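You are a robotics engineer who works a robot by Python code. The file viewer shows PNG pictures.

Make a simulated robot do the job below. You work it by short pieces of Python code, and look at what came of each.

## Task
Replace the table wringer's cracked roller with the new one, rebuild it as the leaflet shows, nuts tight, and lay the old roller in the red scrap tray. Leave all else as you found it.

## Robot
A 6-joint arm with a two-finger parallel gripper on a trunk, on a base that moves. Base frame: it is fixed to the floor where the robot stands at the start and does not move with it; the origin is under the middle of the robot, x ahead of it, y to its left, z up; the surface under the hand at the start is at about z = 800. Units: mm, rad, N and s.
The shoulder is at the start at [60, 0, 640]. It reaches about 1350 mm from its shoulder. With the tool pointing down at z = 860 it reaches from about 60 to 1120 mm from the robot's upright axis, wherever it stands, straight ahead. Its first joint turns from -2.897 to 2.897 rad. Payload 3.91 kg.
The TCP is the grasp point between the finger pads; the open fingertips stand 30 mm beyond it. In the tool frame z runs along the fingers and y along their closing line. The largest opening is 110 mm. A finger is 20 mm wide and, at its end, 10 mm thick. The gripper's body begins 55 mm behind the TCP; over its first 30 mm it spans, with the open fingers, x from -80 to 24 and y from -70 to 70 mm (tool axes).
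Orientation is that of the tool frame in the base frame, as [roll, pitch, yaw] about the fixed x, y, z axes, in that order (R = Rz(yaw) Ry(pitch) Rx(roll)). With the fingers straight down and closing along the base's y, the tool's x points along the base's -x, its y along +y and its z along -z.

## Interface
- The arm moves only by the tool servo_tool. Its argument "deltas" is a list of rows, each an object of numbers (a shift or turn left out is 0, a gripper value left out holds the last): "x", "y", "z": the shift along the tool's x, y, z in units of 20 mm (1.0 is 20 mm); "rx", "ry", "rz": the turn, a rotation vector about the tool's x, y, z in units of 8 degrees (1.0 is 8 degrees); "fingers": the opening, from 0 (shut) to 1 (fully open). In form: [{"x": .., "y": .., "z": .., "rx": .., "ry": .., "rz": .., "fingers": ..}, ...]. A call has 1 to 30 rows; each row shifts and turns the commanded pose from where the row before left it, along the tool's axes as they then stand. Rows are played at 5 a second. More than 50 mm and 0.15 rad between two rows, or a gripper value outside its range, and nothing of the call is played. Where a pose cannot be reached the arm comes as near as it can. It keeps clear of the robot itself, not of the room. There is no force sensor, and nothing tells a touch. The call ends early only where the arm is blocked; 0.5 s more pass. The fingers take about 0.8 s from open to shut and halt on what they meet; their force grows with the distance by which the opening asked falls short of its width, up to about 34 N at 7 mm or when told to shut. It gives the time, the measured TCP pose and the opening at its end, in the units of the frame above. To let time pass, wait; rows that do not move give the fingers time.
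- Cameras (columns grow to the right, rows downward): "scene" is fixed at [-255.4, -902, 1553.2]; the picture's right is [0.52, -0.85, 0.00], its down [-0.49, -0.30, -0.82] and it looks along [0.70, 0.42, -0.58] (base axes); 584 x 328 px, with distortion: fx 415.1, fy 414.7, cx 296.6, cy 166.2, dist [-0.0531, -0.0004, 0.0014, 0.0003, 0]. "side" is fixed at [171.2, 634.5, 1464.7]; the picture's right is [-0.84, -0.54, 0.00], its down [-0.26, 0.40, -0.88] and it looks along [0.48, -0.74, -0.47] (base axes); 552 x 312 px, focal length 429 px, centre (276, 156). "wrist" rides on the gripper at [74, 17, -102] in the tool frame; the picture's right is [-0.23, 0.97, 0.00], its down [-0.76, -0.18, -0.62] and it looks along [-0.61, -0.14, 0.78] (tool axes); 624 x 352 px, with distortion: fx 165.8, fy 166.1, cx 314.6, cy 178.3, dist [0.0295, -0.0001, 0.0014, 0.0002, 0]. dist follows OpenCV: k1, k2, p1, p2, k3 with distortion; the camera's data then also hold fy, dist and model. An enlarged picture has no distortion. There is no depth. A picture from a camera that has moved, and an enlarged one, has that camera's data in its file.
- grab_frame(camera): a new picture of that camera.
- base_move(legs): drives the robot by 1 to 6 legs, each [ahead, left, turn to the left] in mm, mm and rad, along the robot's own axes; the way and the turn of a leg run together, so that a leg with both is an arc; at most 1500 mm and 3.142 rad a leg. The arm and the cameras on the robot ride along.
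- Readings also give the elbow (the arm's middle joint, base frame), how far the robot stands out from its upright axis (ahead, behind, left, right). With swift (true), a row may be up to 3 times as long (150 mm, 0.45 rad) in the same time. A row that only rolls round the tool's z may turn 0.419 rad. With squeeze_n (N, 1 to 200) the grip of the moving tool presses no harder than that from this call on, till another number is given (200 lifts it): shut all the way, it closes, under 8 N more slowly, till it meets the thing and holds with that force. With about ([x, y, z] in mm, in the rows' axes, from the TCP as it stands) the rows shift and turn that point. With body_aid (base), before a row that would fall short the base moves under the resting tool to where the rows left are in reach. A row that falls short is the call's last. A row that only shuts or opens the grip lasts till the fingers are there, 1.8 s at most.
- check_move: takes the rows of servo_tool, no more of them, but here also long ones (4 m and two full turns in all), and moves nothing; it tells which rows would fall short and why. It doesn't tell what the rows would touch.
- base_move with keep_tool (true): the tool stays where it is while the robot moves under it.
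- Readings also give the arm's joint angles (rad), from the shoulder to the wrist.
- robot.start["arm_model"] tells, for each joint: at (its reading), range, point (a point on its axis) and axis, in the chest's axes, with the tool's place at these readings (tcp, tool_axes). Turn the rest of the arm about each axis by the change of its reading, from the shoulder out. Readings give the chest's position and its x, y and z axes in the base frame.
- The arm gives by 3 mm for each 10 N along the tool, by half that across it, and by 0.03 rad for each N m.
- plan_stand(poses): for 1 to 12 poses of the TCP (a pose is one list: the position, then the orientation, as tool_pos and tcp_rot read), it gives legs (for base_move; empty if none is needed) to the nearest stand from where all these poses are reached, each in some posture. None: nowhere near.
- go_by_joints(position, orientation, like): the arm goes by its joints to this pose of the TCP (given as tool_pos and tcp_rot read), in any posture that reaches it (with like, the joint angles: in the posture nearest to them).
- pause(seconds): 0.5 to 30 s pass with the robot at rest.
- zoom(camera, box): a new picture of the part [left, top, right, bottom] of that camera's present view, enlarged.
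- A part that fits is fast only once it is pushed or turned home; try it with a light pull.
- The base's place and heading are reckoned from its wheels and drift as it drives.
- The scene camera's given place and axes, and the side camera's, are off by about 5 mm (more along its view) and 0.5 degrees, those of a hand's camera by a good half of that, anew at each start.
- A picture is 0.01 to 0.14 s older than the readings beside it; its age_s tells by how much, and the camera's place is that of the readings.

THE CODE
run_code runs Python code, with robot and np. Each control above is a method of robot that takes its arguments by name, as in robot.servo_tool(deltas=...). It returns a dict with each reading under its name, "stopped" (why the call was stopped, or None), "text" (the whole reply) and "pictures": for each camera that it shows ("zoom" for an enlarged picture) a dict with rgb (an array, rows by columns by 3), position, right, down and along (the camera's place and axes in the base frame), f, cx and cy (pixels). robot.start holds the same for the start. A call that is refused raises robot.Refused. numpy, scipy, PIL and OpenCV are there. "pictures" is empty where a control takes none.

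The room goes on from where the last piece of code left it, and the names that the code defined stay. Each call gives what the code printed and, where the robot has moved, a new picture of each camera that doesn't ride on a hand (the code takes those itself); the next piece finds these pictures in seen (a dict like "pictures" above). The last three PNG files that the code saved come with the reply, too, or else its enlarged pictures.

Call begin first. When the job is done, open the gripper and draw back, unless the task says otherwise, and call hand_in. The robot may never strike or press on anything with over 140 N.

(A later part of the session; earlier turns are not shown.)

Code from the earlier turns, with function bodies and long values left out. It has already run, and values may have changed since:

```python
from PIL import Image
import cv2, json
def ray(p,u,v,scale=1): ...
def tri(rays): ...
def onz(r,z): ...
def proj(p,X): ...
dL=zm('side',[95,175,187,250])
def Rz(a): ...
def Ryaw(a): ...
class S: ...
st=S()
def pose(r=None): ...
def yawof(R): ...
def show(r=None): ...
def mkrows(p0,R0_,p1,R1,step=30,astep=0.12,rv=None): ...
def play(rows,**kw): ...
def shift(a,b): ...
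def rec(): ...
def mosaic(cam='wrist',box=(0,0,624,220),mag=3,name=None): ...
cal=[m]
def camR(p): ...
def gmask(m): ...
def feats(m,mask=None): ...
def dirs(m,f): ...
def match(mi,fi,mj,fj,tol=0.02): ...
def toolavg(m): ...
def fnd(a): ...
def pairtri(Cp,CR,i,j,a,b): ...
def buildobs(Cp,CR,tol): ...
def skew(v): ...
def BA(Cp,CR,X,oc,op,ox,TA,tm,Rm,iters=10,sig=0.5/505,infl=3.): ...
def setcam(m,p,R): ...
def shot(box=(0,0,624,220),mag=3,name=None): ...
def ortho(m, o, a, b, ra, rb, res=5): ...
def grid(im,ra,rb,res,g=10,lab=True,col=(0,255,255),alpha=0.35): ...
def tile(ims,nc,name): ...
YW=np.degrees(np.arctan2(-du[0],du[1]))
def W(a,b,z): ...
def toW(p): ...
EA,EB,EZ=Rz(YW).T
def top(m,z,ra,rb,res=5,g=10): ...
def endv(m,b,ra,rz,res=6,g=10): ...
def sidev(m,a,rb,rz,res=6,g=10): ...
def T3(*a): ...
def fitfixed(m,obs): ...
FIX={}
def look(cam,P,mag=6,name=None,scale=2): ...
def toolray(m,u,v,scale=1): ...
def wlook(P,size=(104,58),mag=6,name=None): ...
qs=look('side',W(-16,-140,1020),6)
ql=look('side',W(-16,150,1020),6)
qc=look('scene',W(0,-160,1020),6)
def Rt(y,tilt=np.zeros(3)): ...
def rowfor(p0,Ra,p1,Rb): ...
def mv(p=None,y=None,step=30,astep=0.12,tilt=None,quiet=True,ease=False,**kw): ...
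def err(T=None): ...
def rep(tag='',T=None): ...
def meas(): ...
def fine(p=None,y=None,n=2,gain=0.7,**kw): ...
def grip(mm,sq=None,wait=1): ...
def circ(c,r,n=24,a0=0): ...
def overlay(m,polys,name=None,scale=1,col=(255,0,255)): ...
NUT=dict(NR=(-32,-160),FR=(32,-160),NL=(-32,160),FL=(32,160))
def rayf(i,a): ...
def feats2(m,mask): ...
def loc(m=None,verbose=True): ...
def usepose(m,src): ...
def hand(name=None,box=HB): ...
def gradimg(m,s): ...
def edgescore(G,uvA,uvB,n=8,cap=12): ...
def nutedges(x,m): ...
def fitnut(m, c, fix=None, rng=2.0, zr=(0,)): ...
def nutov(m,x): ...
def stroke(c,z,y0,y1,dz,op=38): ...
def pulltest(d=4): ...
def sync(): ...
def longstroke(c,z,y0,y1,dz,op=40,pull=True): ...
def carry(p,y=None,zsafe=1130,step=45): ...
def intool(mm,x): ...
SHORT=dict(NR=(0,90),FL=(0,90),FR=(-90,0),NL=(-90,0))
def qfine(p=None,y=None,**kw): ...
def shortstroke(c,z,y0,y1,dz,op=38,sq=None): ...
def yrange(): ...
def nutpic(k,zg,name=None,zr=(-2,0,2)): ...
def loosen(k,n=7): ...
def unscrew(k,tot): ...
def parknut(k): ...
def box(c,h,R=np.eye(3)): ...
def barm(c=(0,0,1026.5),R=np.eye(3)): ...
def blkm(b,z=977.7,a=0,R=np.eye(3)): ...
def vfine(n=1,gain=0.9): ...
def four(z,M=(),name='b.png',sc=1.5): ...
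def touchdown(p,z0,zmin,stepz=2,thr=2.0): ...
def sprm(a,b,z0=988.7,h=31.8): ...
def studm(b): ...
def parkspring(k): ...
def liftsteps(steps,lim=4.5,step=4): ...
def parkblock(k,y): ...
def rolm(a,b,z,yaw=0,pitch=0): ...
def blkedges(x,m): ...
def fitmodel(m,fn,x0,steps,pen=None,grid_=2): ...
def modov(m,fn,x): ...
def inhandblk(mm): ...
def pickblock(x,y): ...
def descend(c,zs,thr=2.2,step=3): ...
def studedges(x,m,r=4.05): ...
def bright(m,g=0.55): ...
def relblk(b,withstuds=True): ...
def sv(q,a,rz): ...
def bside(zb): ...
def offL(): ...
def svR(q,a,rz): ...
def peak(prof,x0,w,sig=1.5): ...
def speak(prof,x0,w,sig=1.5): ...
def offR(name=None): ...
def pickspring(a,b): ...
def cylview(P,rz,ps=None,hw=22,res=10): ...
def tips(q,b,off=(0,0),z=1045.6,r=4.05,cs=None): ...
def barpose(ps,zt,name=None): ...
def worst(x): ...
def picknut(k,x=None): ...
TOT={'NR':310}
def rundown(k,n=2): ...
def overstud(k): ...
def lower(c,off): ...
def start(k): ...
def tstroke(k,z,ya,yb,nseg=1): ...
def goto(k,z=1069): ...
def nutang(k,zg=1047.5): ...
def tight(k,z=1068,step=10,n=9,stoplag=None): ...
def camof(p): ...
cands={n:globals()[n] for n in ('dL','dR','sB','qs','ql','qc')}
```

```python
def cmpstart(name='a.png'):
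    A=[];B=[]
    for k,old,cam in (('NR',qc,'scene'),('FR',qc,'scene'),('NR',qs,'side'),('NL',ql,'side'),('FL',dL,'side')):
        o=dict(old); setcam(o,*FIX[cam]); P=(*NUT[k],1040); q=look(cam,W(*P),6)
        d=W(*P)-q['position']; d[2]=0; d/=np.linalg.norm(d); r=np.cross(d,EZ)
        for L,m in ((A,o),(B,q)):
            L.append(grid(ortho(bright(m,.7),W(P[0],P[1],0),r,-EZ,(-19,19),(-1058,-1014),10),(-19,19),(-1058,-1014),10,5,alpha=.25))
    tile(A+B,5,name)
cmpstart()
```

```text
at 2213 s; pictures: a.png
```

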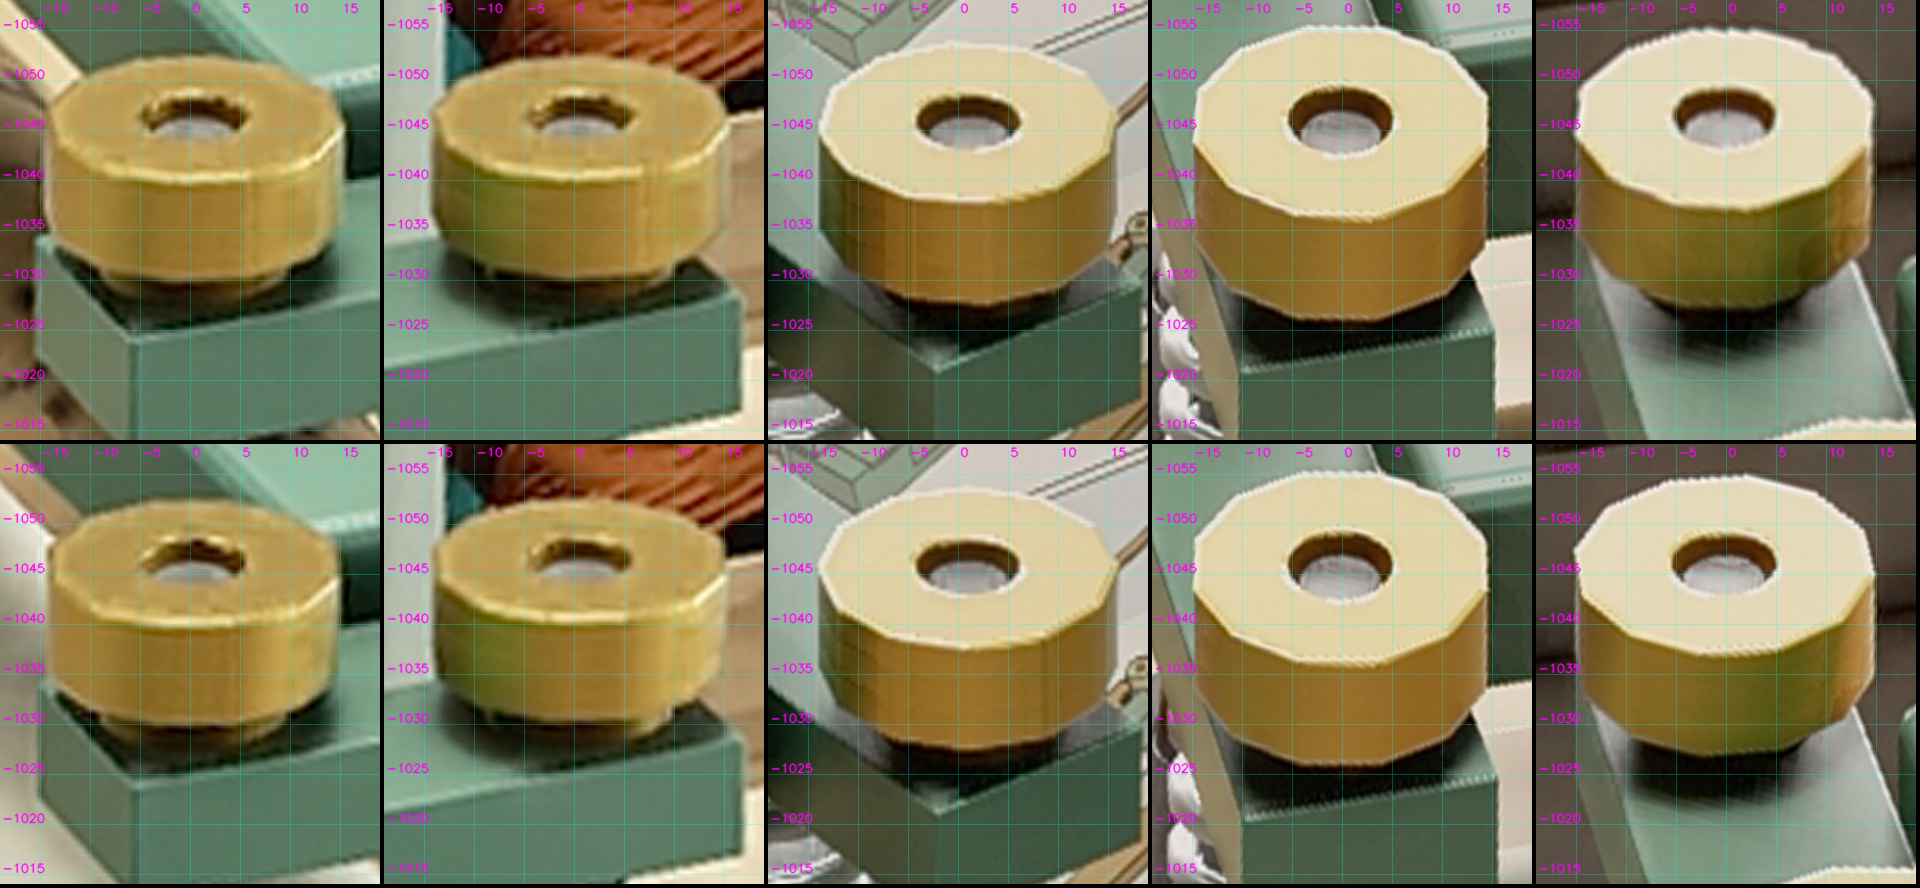

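```python
goto('NL',1068); print(tight('NL'))
```

```text
fine tgt [ -32.  160. 1090.] y 0.0 err [-3.05 -0.1  -0.99] mrad [-0.12  1.   -0.17] open 40.1 j6 0.77
NL start ang 1.3 z 1048.3 open 28.9
  y -10 yawerr 9 open 28.9 nut turned 9.3 (sum 9.3) z 1047.0 sc 0.72 e [-1.02 -0.97  0.4 ]
  y -20 yawerr 10 open 28.9 nut turned 10.0 (sum 19.3) z 1047.7 sc 0.72 e [-1.06 -0.88  0.3 ]
  y -30 yawerr 8 open 28.9 nut turned 9.6 (sum 28.9) z 1048.0 sc 0.74 e [-0.91 -0.72  0.3 ]
  y -40 yawerr 9 open 28.8 nut turned 9.0 (sum 38.0) z 1047.6 sc 0.68 e [-1.53  1.4   0.2 ]
  y -50 yawerr 2 open 27.6 nut turned 2.8 (sum 40.8) z 1047.2 sc 0.64 e [-0.21  1.6   0.1 ]
  y -60 yawerr 13 open 27.0 nut turned -4.5 (sum 36.3) z 1047.5 sc 0.64 e [-0.   1.9  0.2]
  released ang change 4.2 TOT 1507.3222311796023
(np.float64(36.33676397741265), True)
at 2229 s; pictures: scene, side, a.png
```

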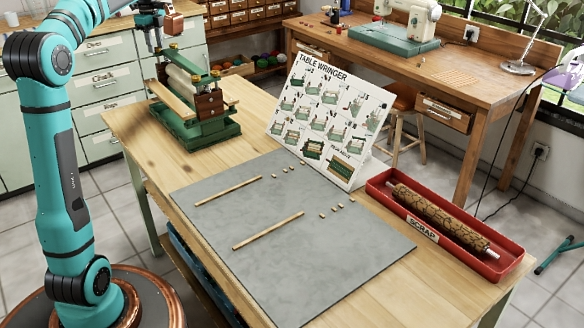

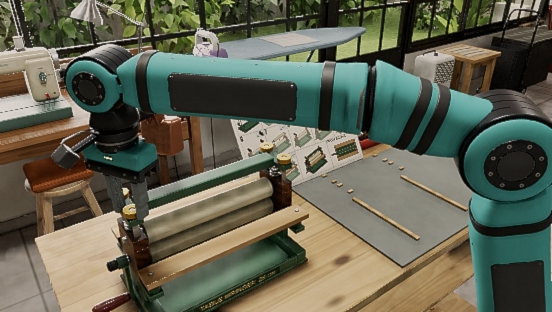

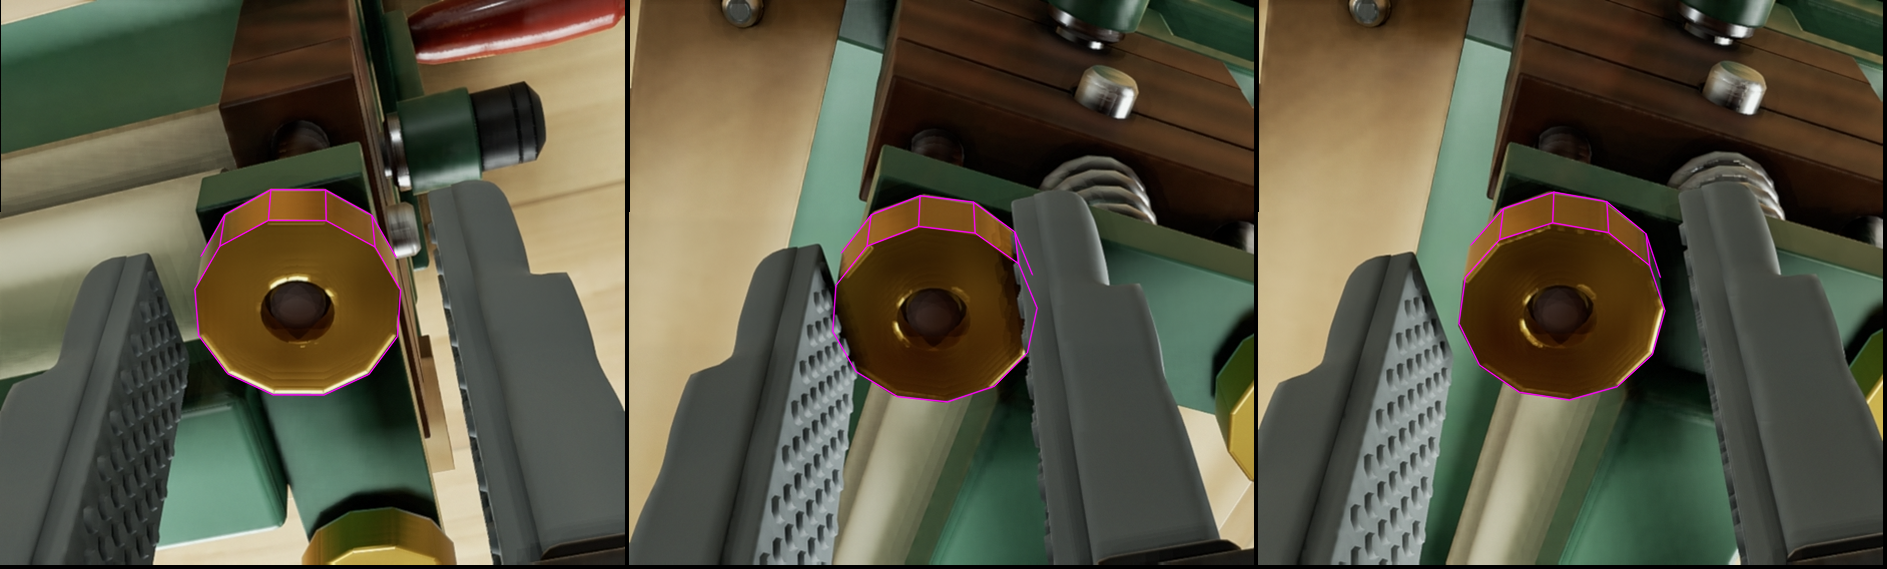

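```python
for k in ('FR','FL','NR'):
    goto(k,1068); print(tight(k))
carry((0,0,1130),45)
cmpstart('b.png')
```

```text
fine tgt [  32. -160. 1090.] y 0.0 err [0.82 0.73 1.53] mrad [4.31 2.26 2.44] open 40.3 j6 0.276
FR start ang 25.7 z 1046.4 open 27.2
  y -10 yawerr 9 open 27.2 nut turned 9.8 (sum 9.8) z 1044.9 sc 0.70 e [ 0.35 -0.01  0.5 ]
  y -20 yawerr 6 open 27.2 nut turned 10.6 (sum 20.4) z 1045.6 sc 0.68 e [ 0.26 -0.05  0.5 ]
  y -30 yawerr 23 open 27.6 nut turned 9.4 (sum 29.9) z 1046.7 sc 0.71 e [ 0.57 -0.57  1.3 ]
  y -40 yawerr 14 open 28.7 nut turned -4.4 (sum 25.5) z 1045.9 sc 0.77 e [-0.29 -1.66  0.2 ]
  y -50 yawerr 7 open 28.9 nut turned 2.5 (sum 27.9) z 1046.4 sc 0.79 e [-0.38 -1.7   0.  ]
  released ang change 2.0 TOT 1498.2248368952414
(np.float64(27.932541653179477), True)
fine tgt [  32.  160. 1090.] y 90.0 err [-1.98 -0.1   0.04] mrad [-2.89  0.25  0.24] open 39.8 j6 -0.86
FL start ang 10.1 z 1046.8 open 28.9
  y 80 yawerr 12 open 28.9 nut turned 1.8 (sum 1.8) z 1047.8 sc 0.70 e [-0.84 -0.2   1.2 ]
  y 70 yawerr 7 open 28.9 nut turned 13.9 (sum 15.7) z 1047.8 sc 0.72 e [-0.8  -0.29  1.2 ]
  y 60 yawerr 14 open 28.9 nut turned 9.1 (sum 24.9) z 1046.9 sc 0.73 e [-0.8  -0.29  1.2 ]
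  y 50 yawerr 18 open 28.9 nut turned 17.5 (sum 42.4) z 1048.0 sc 0.72 e [-0.77 -0.39  1.1 ]
  y 40 yawerr 15 open 29.0 nut turned -3.3 (sum 39.1) z 1046.2 sc 0.75 e [-0.55 -1.48  0.5 ]
  y 30 yawerr 5 open 28.2 nut turned -0.5 (sum 38.6) z 1046.1 sc 0.71 e [-0.9  -1.41  0.6 ]
  released ang change -0.7 TOT 1509.5526300835593
(np.float64(38.57003294203738), True)
fine tgt [ -32. -160. 1090.] y 90.0 err [ 3.72 -0.77 -0.14] mrad [ 3.41  1.49 -0.53] open 40.1 j6 -1.262
NR start ang 25.2 z 1047.4 open 27.1
  y 80 yawerr 7 open 27.1 nut turned 12.0 (sum 12.0) z 1046.1 sc 0.73 e [ 0.04 -0.2  -1.1 ]
  y 70 yawerr 10 open 27.1 nut turned 9.8 (sum 21.8) z 1046.8 sc 0.70 e [ 0.08 -0.29 -1.1 ]
  y 60 yawerr 9 open 27.1 nut turned 10.1 (sum 31.9) z 1046.2 sc 0.68 e [ 0.17 -0.25 -1.1 ]
  y 50 yawerr 20 open 27.8 nut turned 6.1 (sum 38.0) z 1047.2 sc 0.70 e [ 0.17 -0.25 -1.  ]
  y 40 yawerr 18 open 28.8 nut turned -4.8 (sum 33.2) z 1047.2 sc 0.72 e [-0.07 -0.45 -0.7 ]
  y 30 yawerr 9 open 28.8 nut turned 2.1 (sum 35.3) z 1047.6 sc 0.77 e [-0.03 -0.55 -0.5 ]
  released ang change 1.5 TOT 1509.8499280792385
(np.float64(35.29622895816439), True)
at 2286 s; pictures: scene, side, a.png, b.png
```

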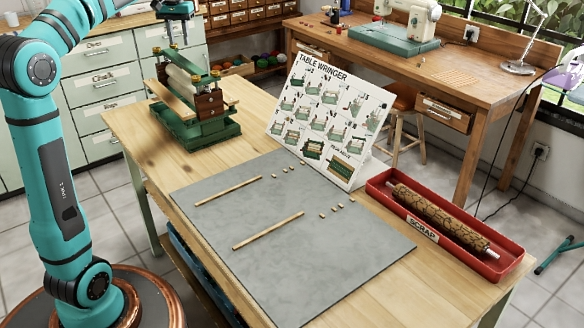

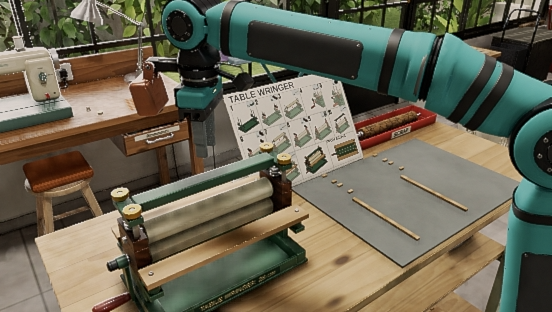

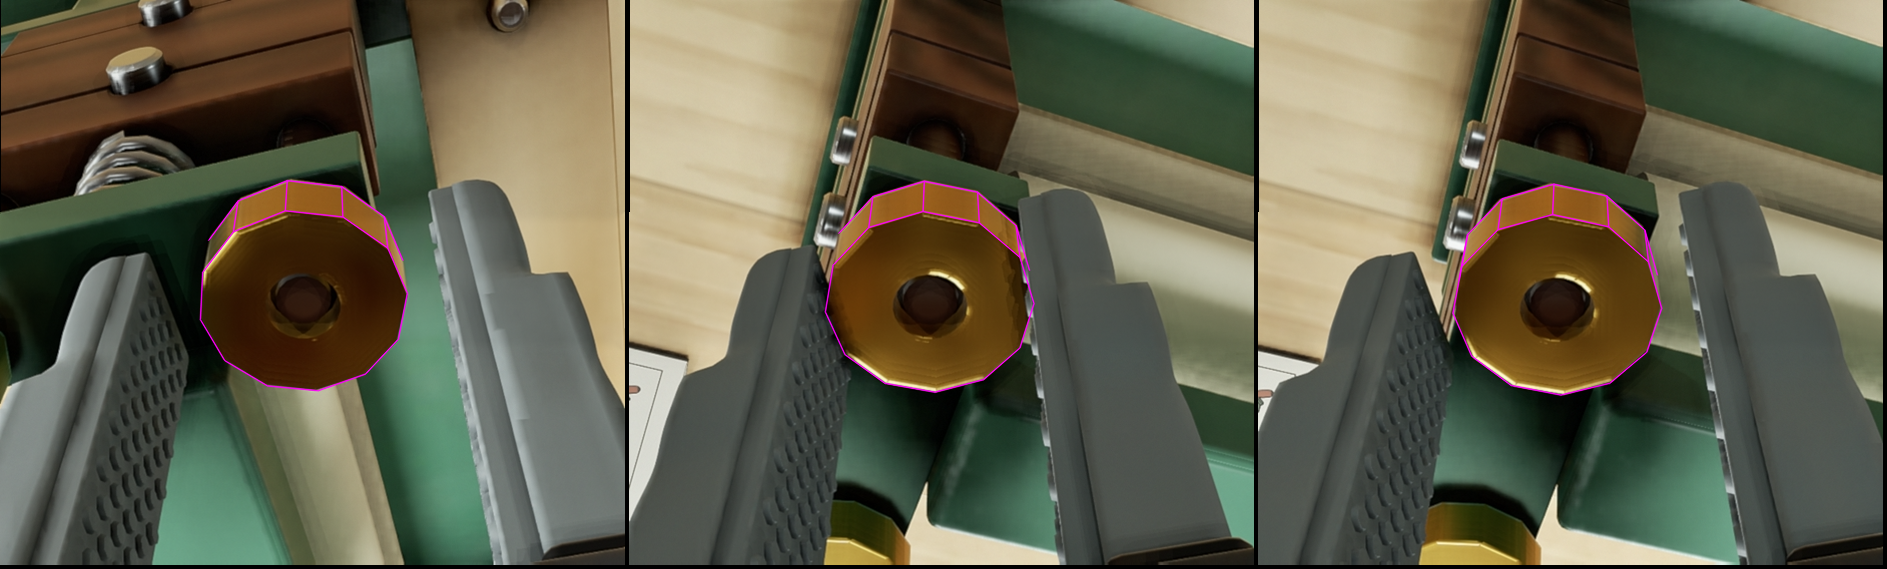

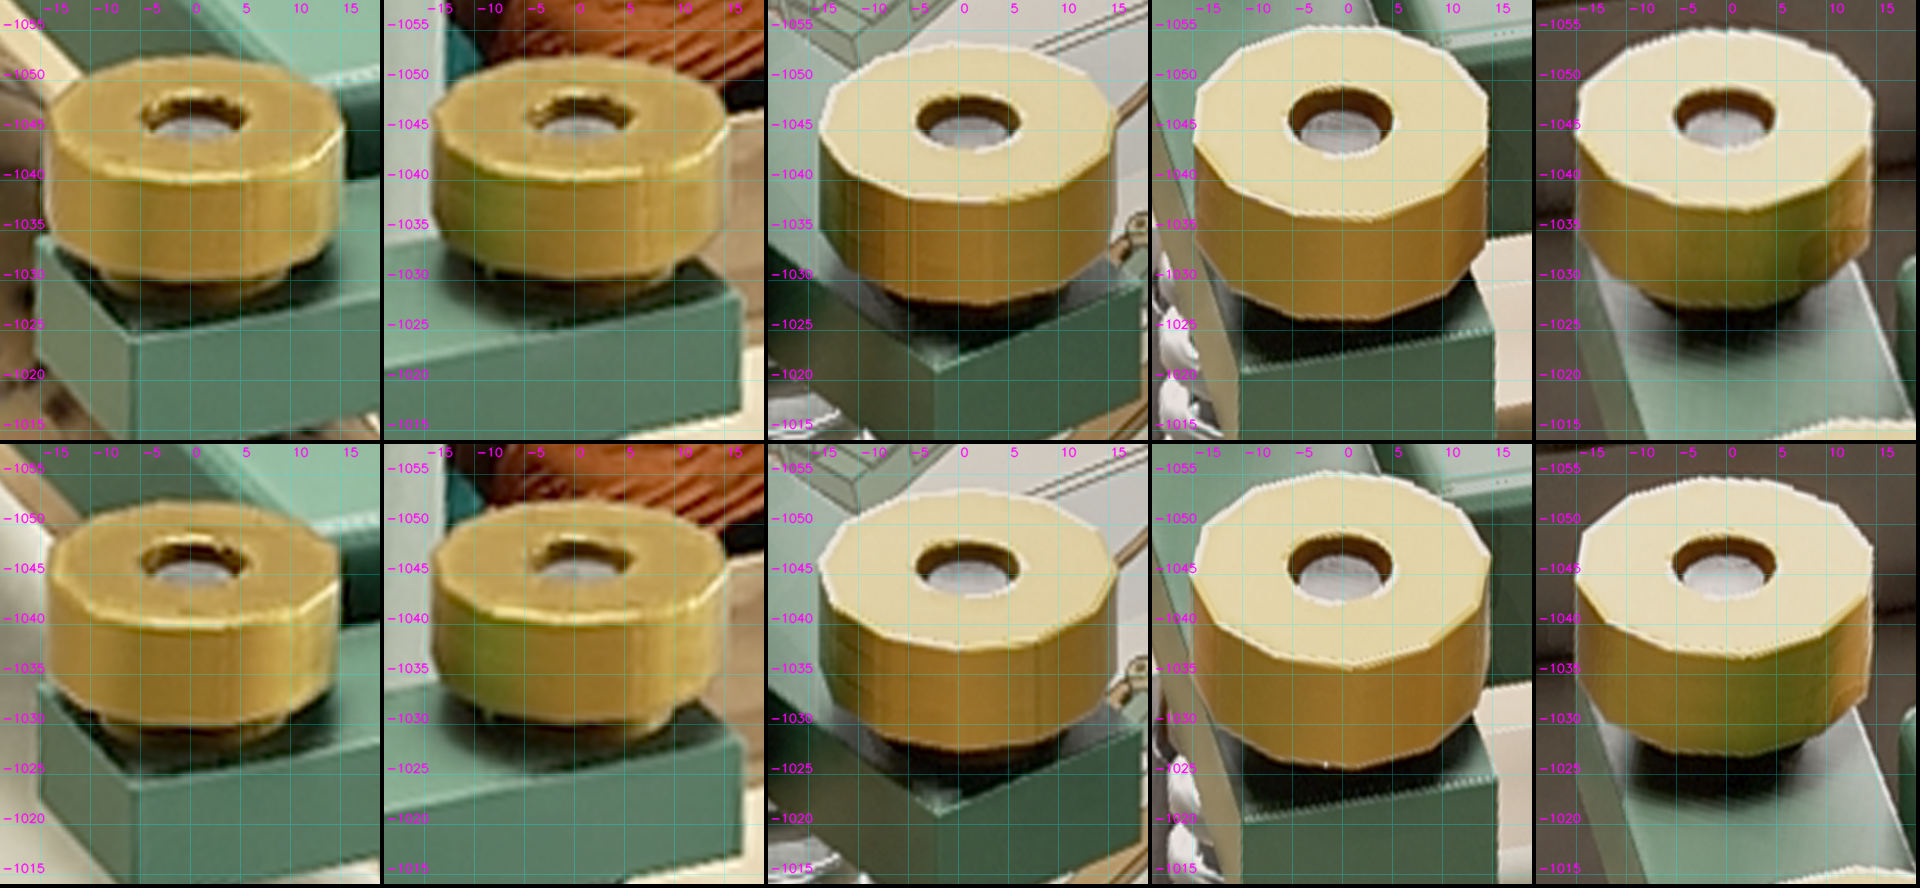

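```python
def confirm(k,z=1067.5):
    c=np.array(NUT[k],float); goto(k,z); hi=SHORT[k][1]
    qfine((*c,z),hi-10); x,s,mm=nutang(k); a0=x[3]
    ya=hi-((hi-(a0-15))%30)
    qfine((*c,z),ya); o0=grip(0,sq=200,wait=1); out=[]
    for d in (4,8,12,20,30,36,40):
        mv((*c,z),ya-d,astep=0.05); e,r=err(); out.append('%d:%.0f/%.1f'%(d,r[2]*1000,st.last['opening']))
    grip(38); sync(); mv((*c,z),hi-10); x,s,mm=nutang(k)
    print(k,'ang %.1f -> %.1f'%(a0,x[3]),'o0',o0,out); return nutov(mm,x)
ims=[confirm(k) for k in ('NL','FR','FL','NR')]
carry((0,0,1130),45); tile(ims,2,'a.png'); cmpstart('b.png')
```

```text
fine tgt [ -32.  160. 1090.] y 0.0 err [-3.8   1.37 -0.36] mrad [-1.27  0.65 -0.09] open 39.8 j6 0.773
NL ang 22.0 -> 14.4 o0 27.7 ['4:5/27.7', '8:16/28.1', '12:14/28.3', '20:9/29.0', '30:1/28.5', '36:2/27.7', '40:-5/27.3']
fine tgt [  32. -160. 1090.] y 0.0 err [2.99 0.12 0.41] mrad [ 0.61 -0.54  6.16] open 40.1 j6 0.274
FR ang 27.0 -> 26.4 o0 27.8 ['4:3/27.1', '8:14/26.9', '12:17/27.4', '20:14/28.6', '30:8/29.2', '36:7/28.3', '40:2/28.5']
fine tgt [  32.  160. 1090.] y 90.0 err [-2.75 -0.69 -1.02] mrad [ 6.88 -3.18 -0.33] open 40.5 j6 -0.862
FL ang 0.1 -> 16.8 o0 28.0 ['4:5/27.6', '8:3/27.0', '12:13/26.8', '20:19/26.8', '30:14/28.2', '36:8/28.8', '40:11/28.9']
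fine tgt [ -32. -160. 1090.] y 90.0 err [ 1.33 -0.24  0.01] mrad [ 1.71 -4.8   2.53] open 39.7 j6 -1.26
NR ang 22.4 -> 22.4 o0 28.1 ['4:5/27.5', '8:6/27.0', '12:18/27.3', '20:19/28.3', '30:13/28.7', '36:9/28.7', '40:9/28.9']
at 2377 s; pictures: scene, side, a.png, b.png
```

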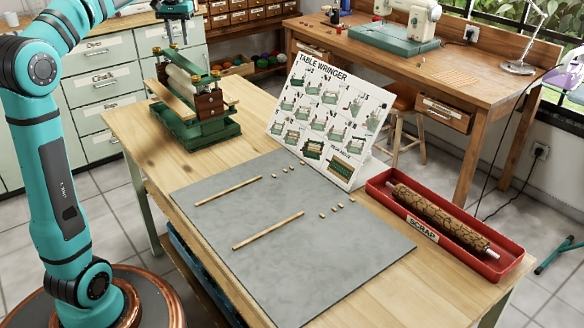

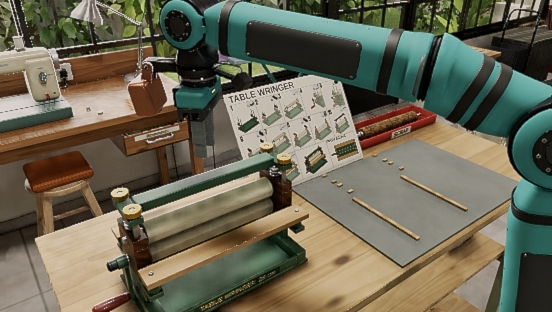

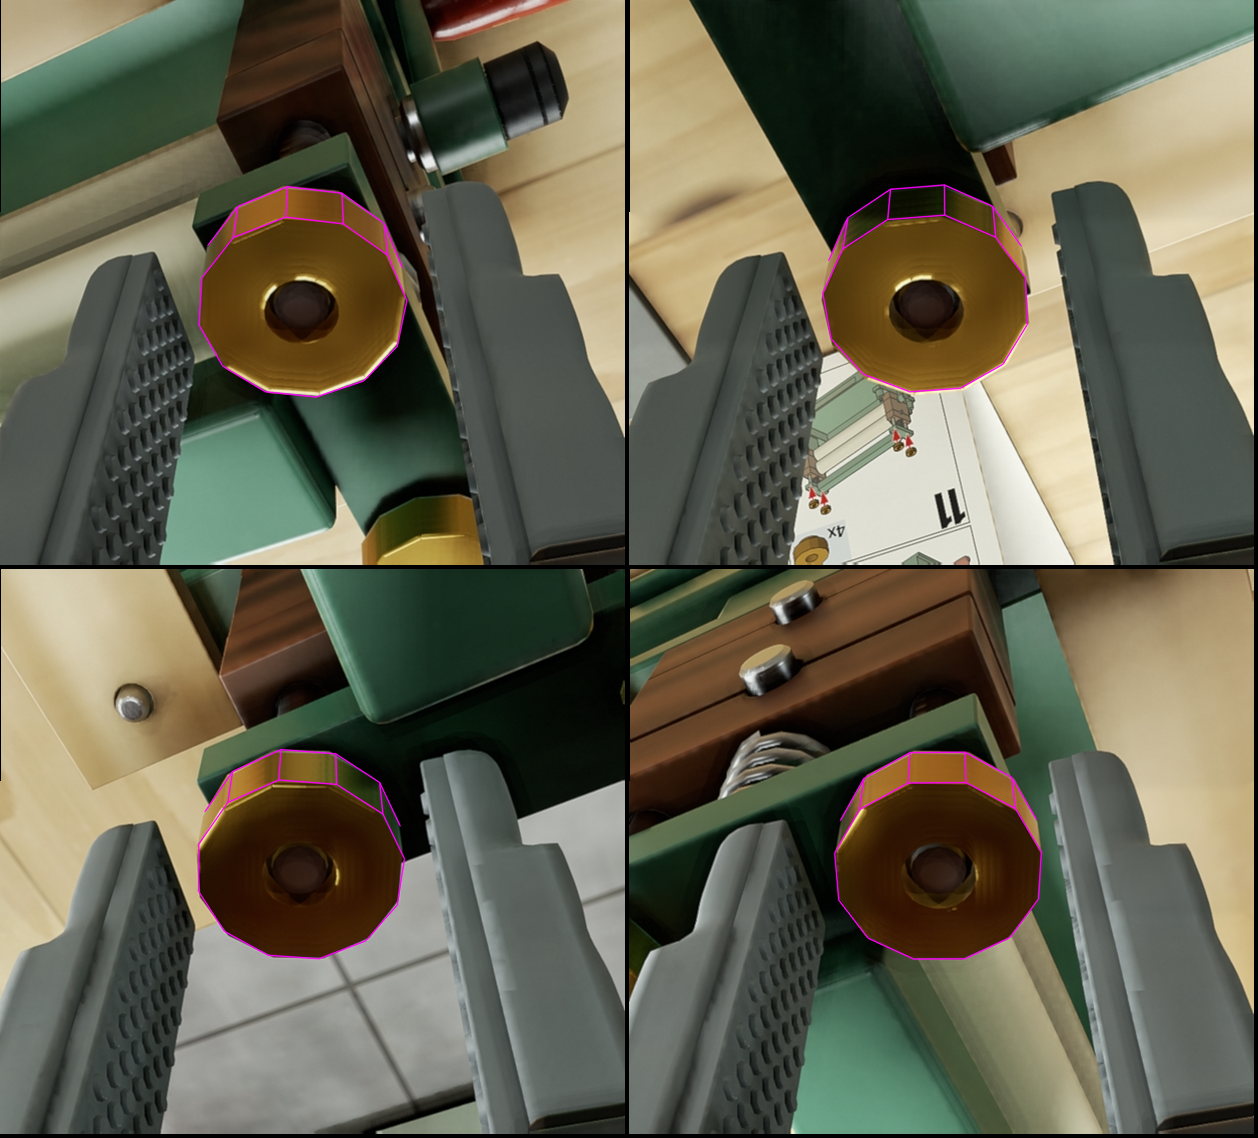

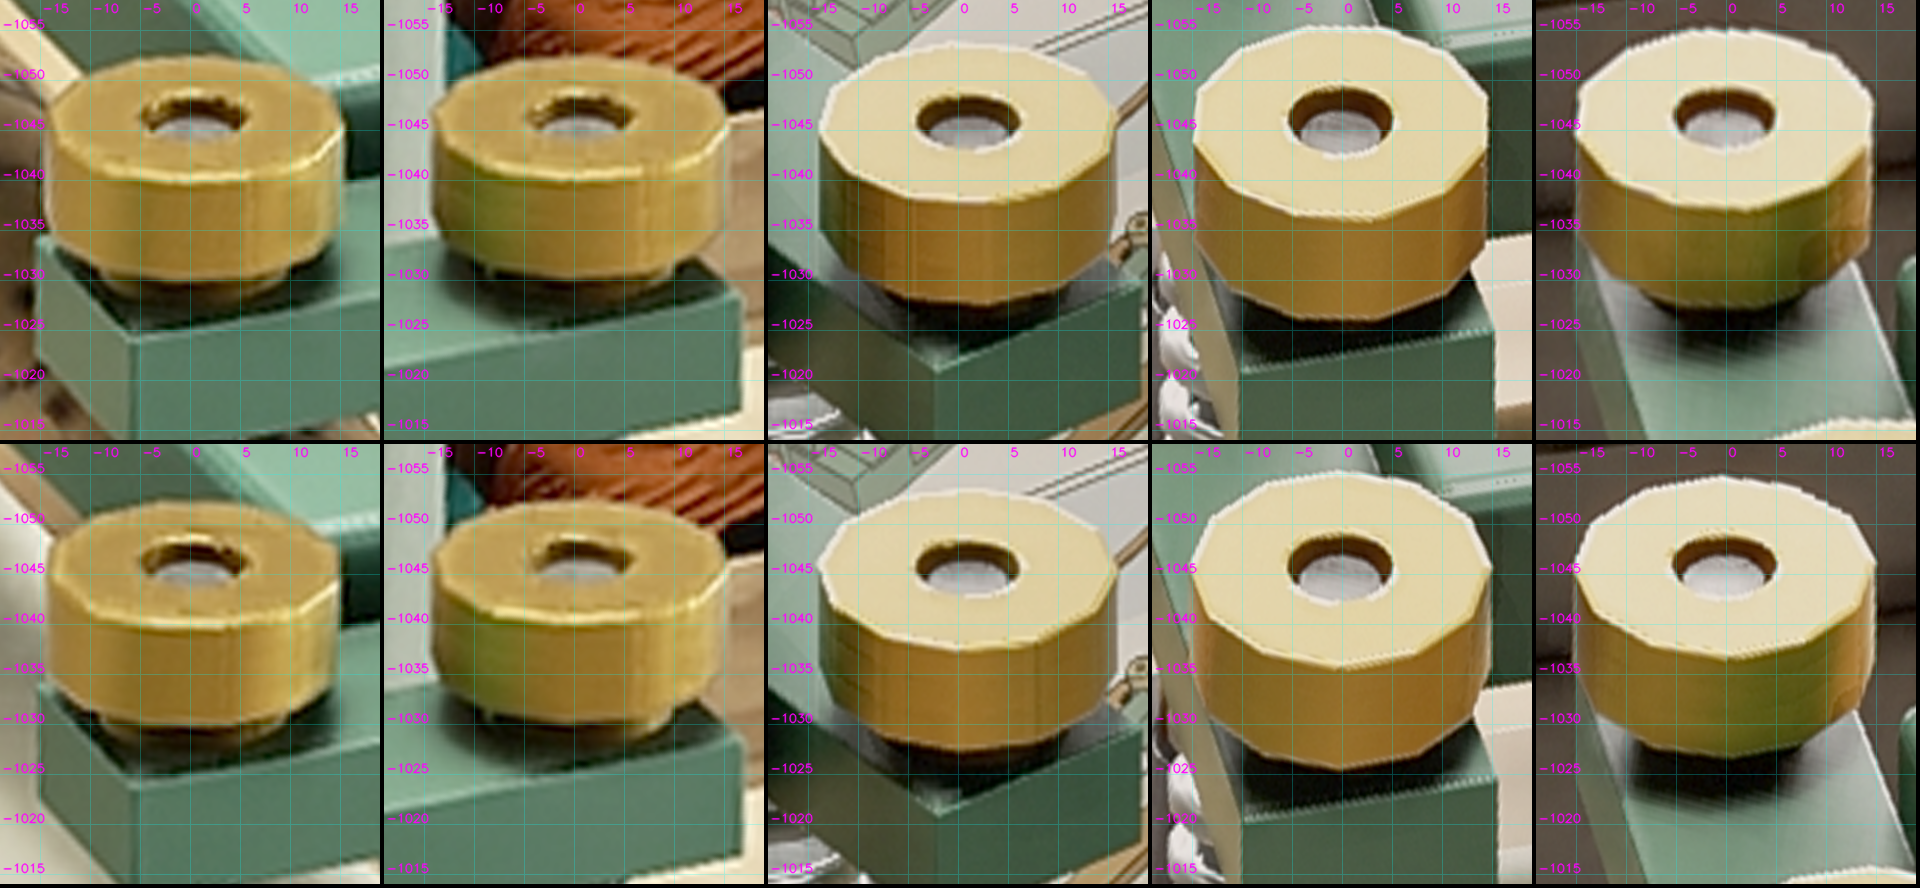

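```python
ims=[confirm(k) for k in ('NL','FL')]
carry((0,0,1130),45); tile(ims,2,'a.png')
```

```text
fine tgt [ -32.  160. 1090.] y 0.0 err [-1.18 -1.18 -1.14] mrad [0.01 1.12 4.67] open 39.6 j6 0.764
NL ang 14.4 -> 13.7 o0 29.2 ['4:7/29.1', '8:2/28.6', '12:2/28.2', '20:7/27.0', '30:19/27.9', '36:13/28.7', '40:10/29.0']
fine tgt [  32.  160. 1090.] y 90.0 err [-0.56  0.62 -0.06] mrad [ 0.52 -2.3   1.95] open 39.7 j6 -0.862
FL ang 22.7 -> 22.7 o0 28.1 ['4:3/27.9', '8:7/27.0', '12:18/27.2', '20:19/27.9', '30:14/29.1', '36:5/29.1', '40:7/28.7']
at 2422 s; pictures: scene, side, a.png
```

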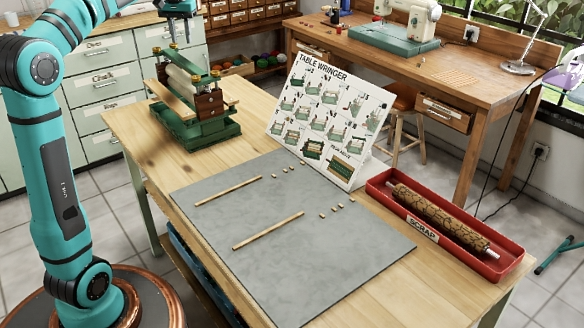

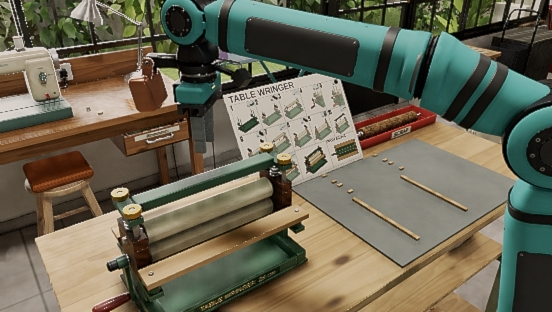

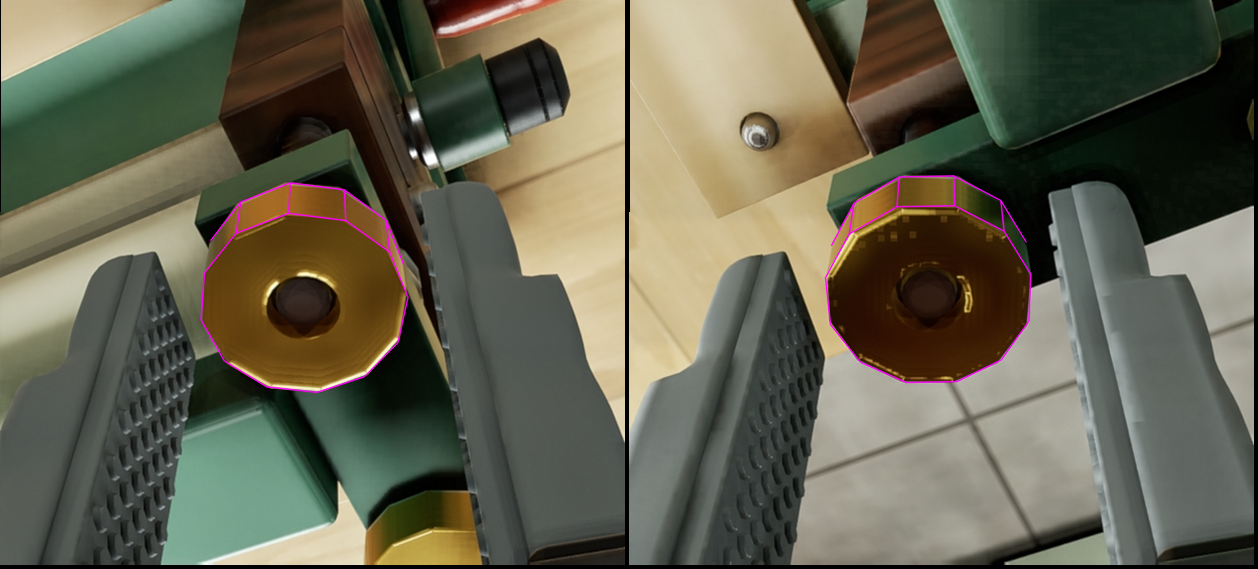

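```python
mv((0,0,1200),step=30,ease=True); grip(110); mv((-230,-120,1200),0,step=40,ease=True); rep()
ims=[]
for cam in ('scene','side'):
    a=robot.start['pictures'][cam]['rgb']; b=robot.grab_frame(camera=cam)['pictures'][cam]['rgb']
    d=np.abs(cv2.GaussianBlur(a,(3,3),0).astype(int)-cv2.GaussianBlur(b,(3,3),0).astype(int)); d=np.clip(d*3,0,255).astype(np.uint8)
    ims+=[a,b,d]
tile(ims,3,'a.png')
ps=[look('scene',W(0,0,940),2.2),look('side',W(0,0,940),1.9),look('scene',W(270,-800,830),2.6),look('side',W(0,-160,960),3.5)]
tile([cv2.resize(p['rgb'],None,fx=1.6,fy=1.6,interpolation=cv2.INTER_CUBIC) for p in ps],2,'b.png')
m=shot((100,0,524,240),4); Image.fromarray(m['rgb']).save('c.png')
```

```text
tgt [-230. -120. 1200.] y 0.0 err [ 7.55 -5.17  3.  ] mrad [ 6.59 -1.    0.64] open 109.8 j6 0.565
at 2427 s; pictures: scene, side, a.png, b.png, c.png
```

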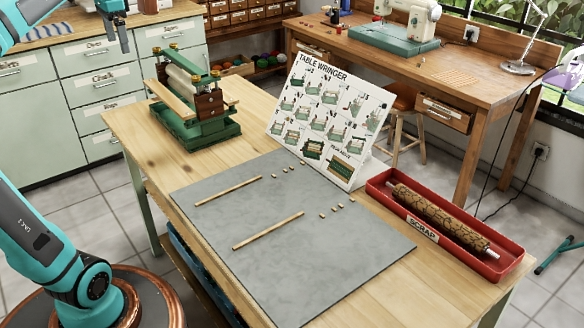

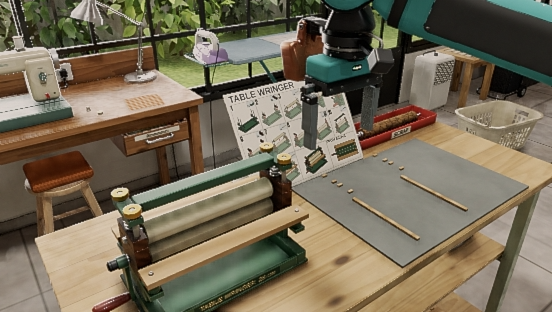

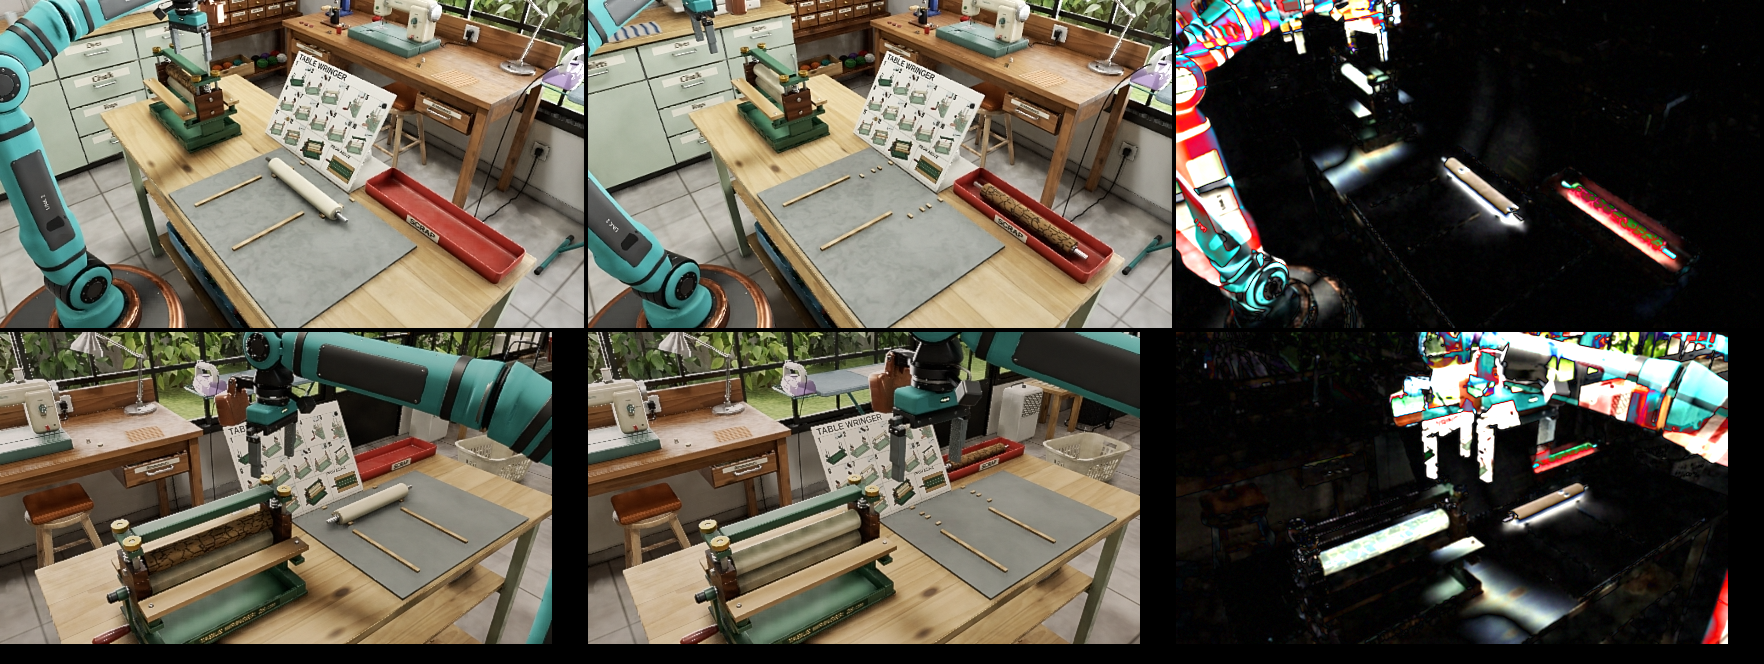

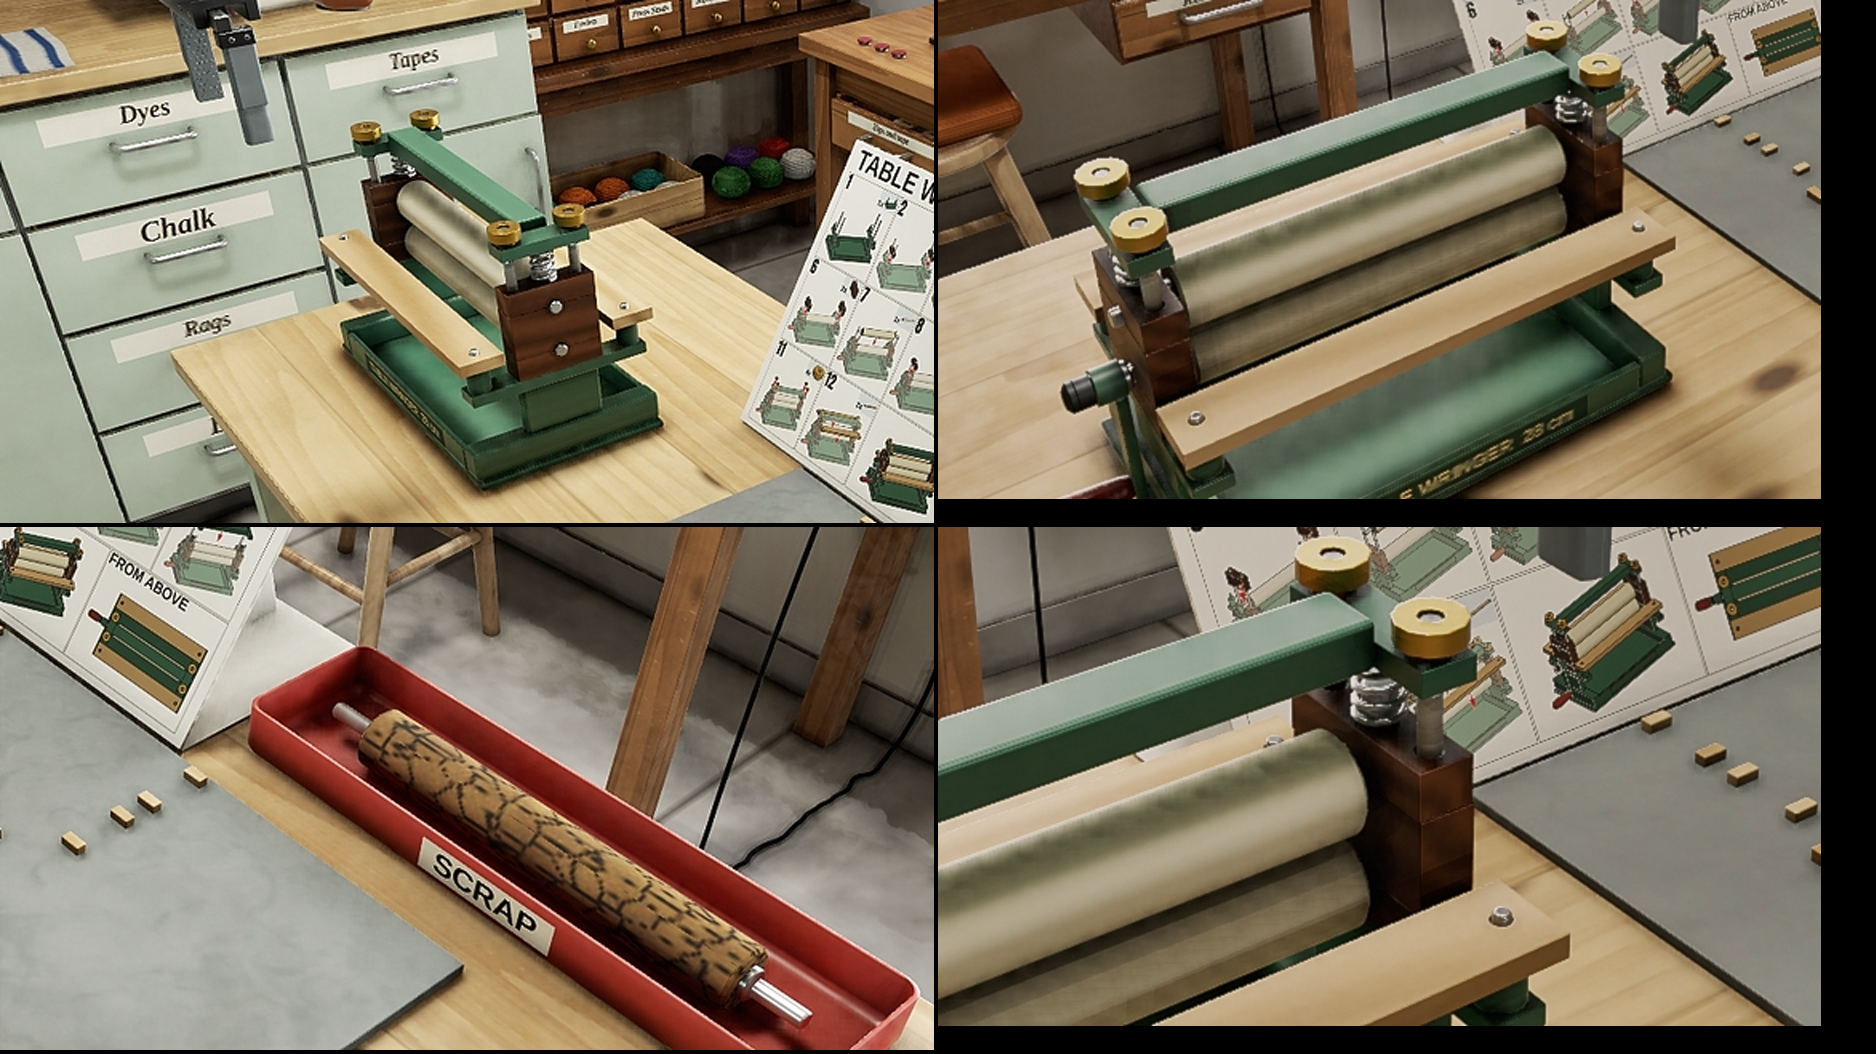

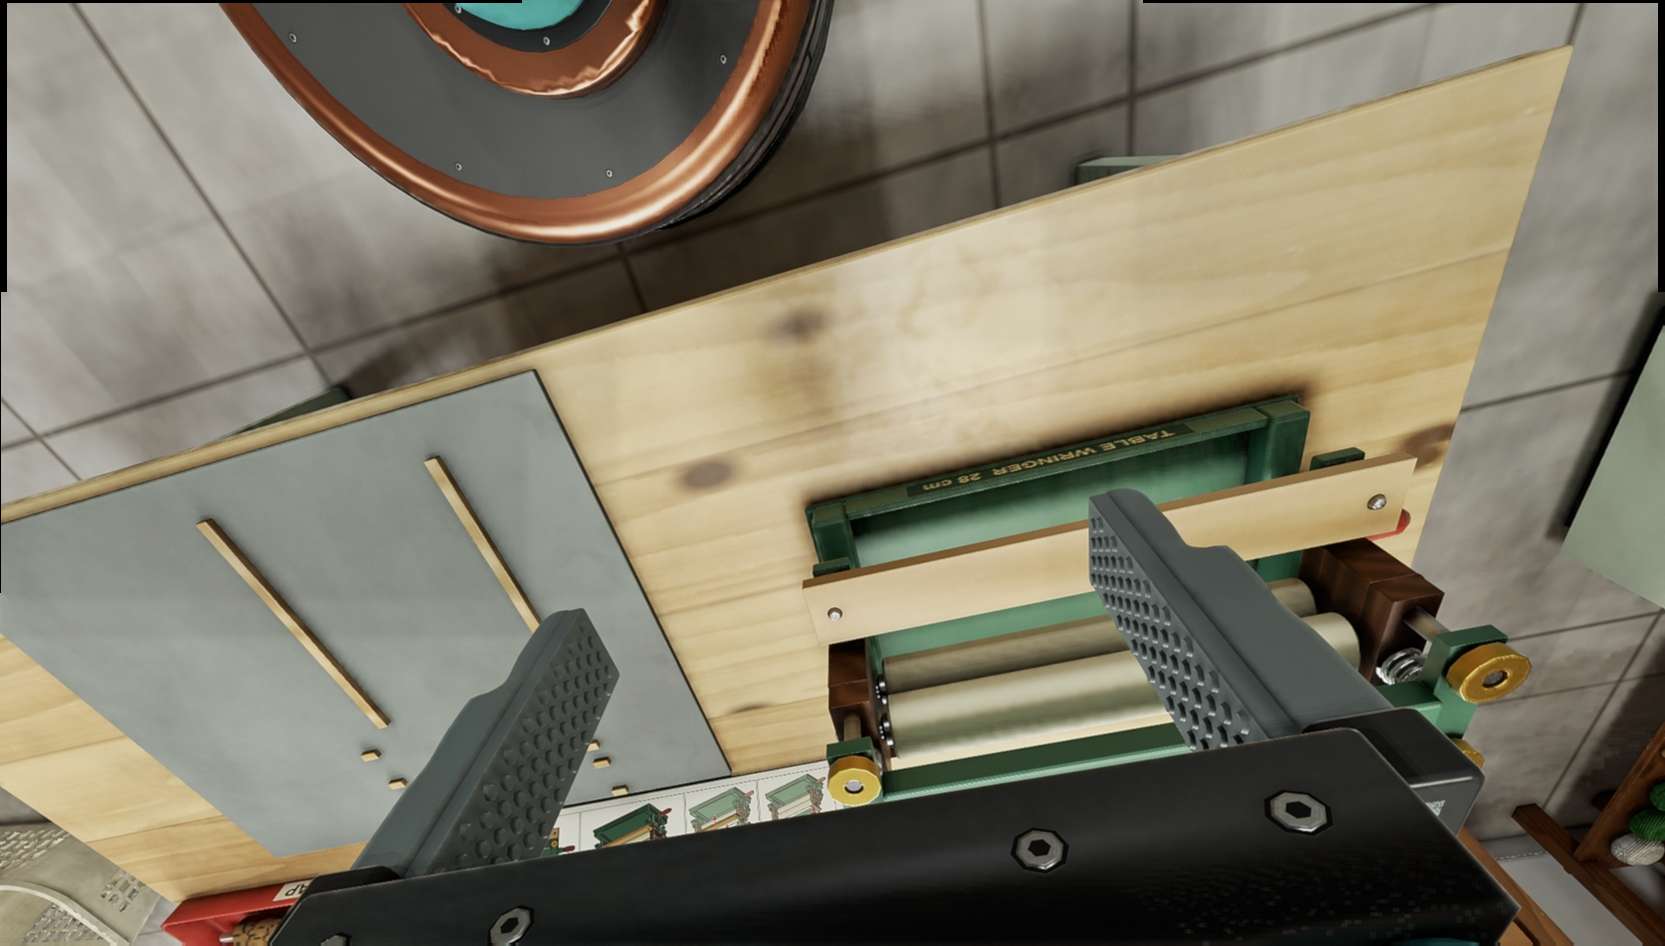

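Request:
hand_in()

```text
Handed in.
```

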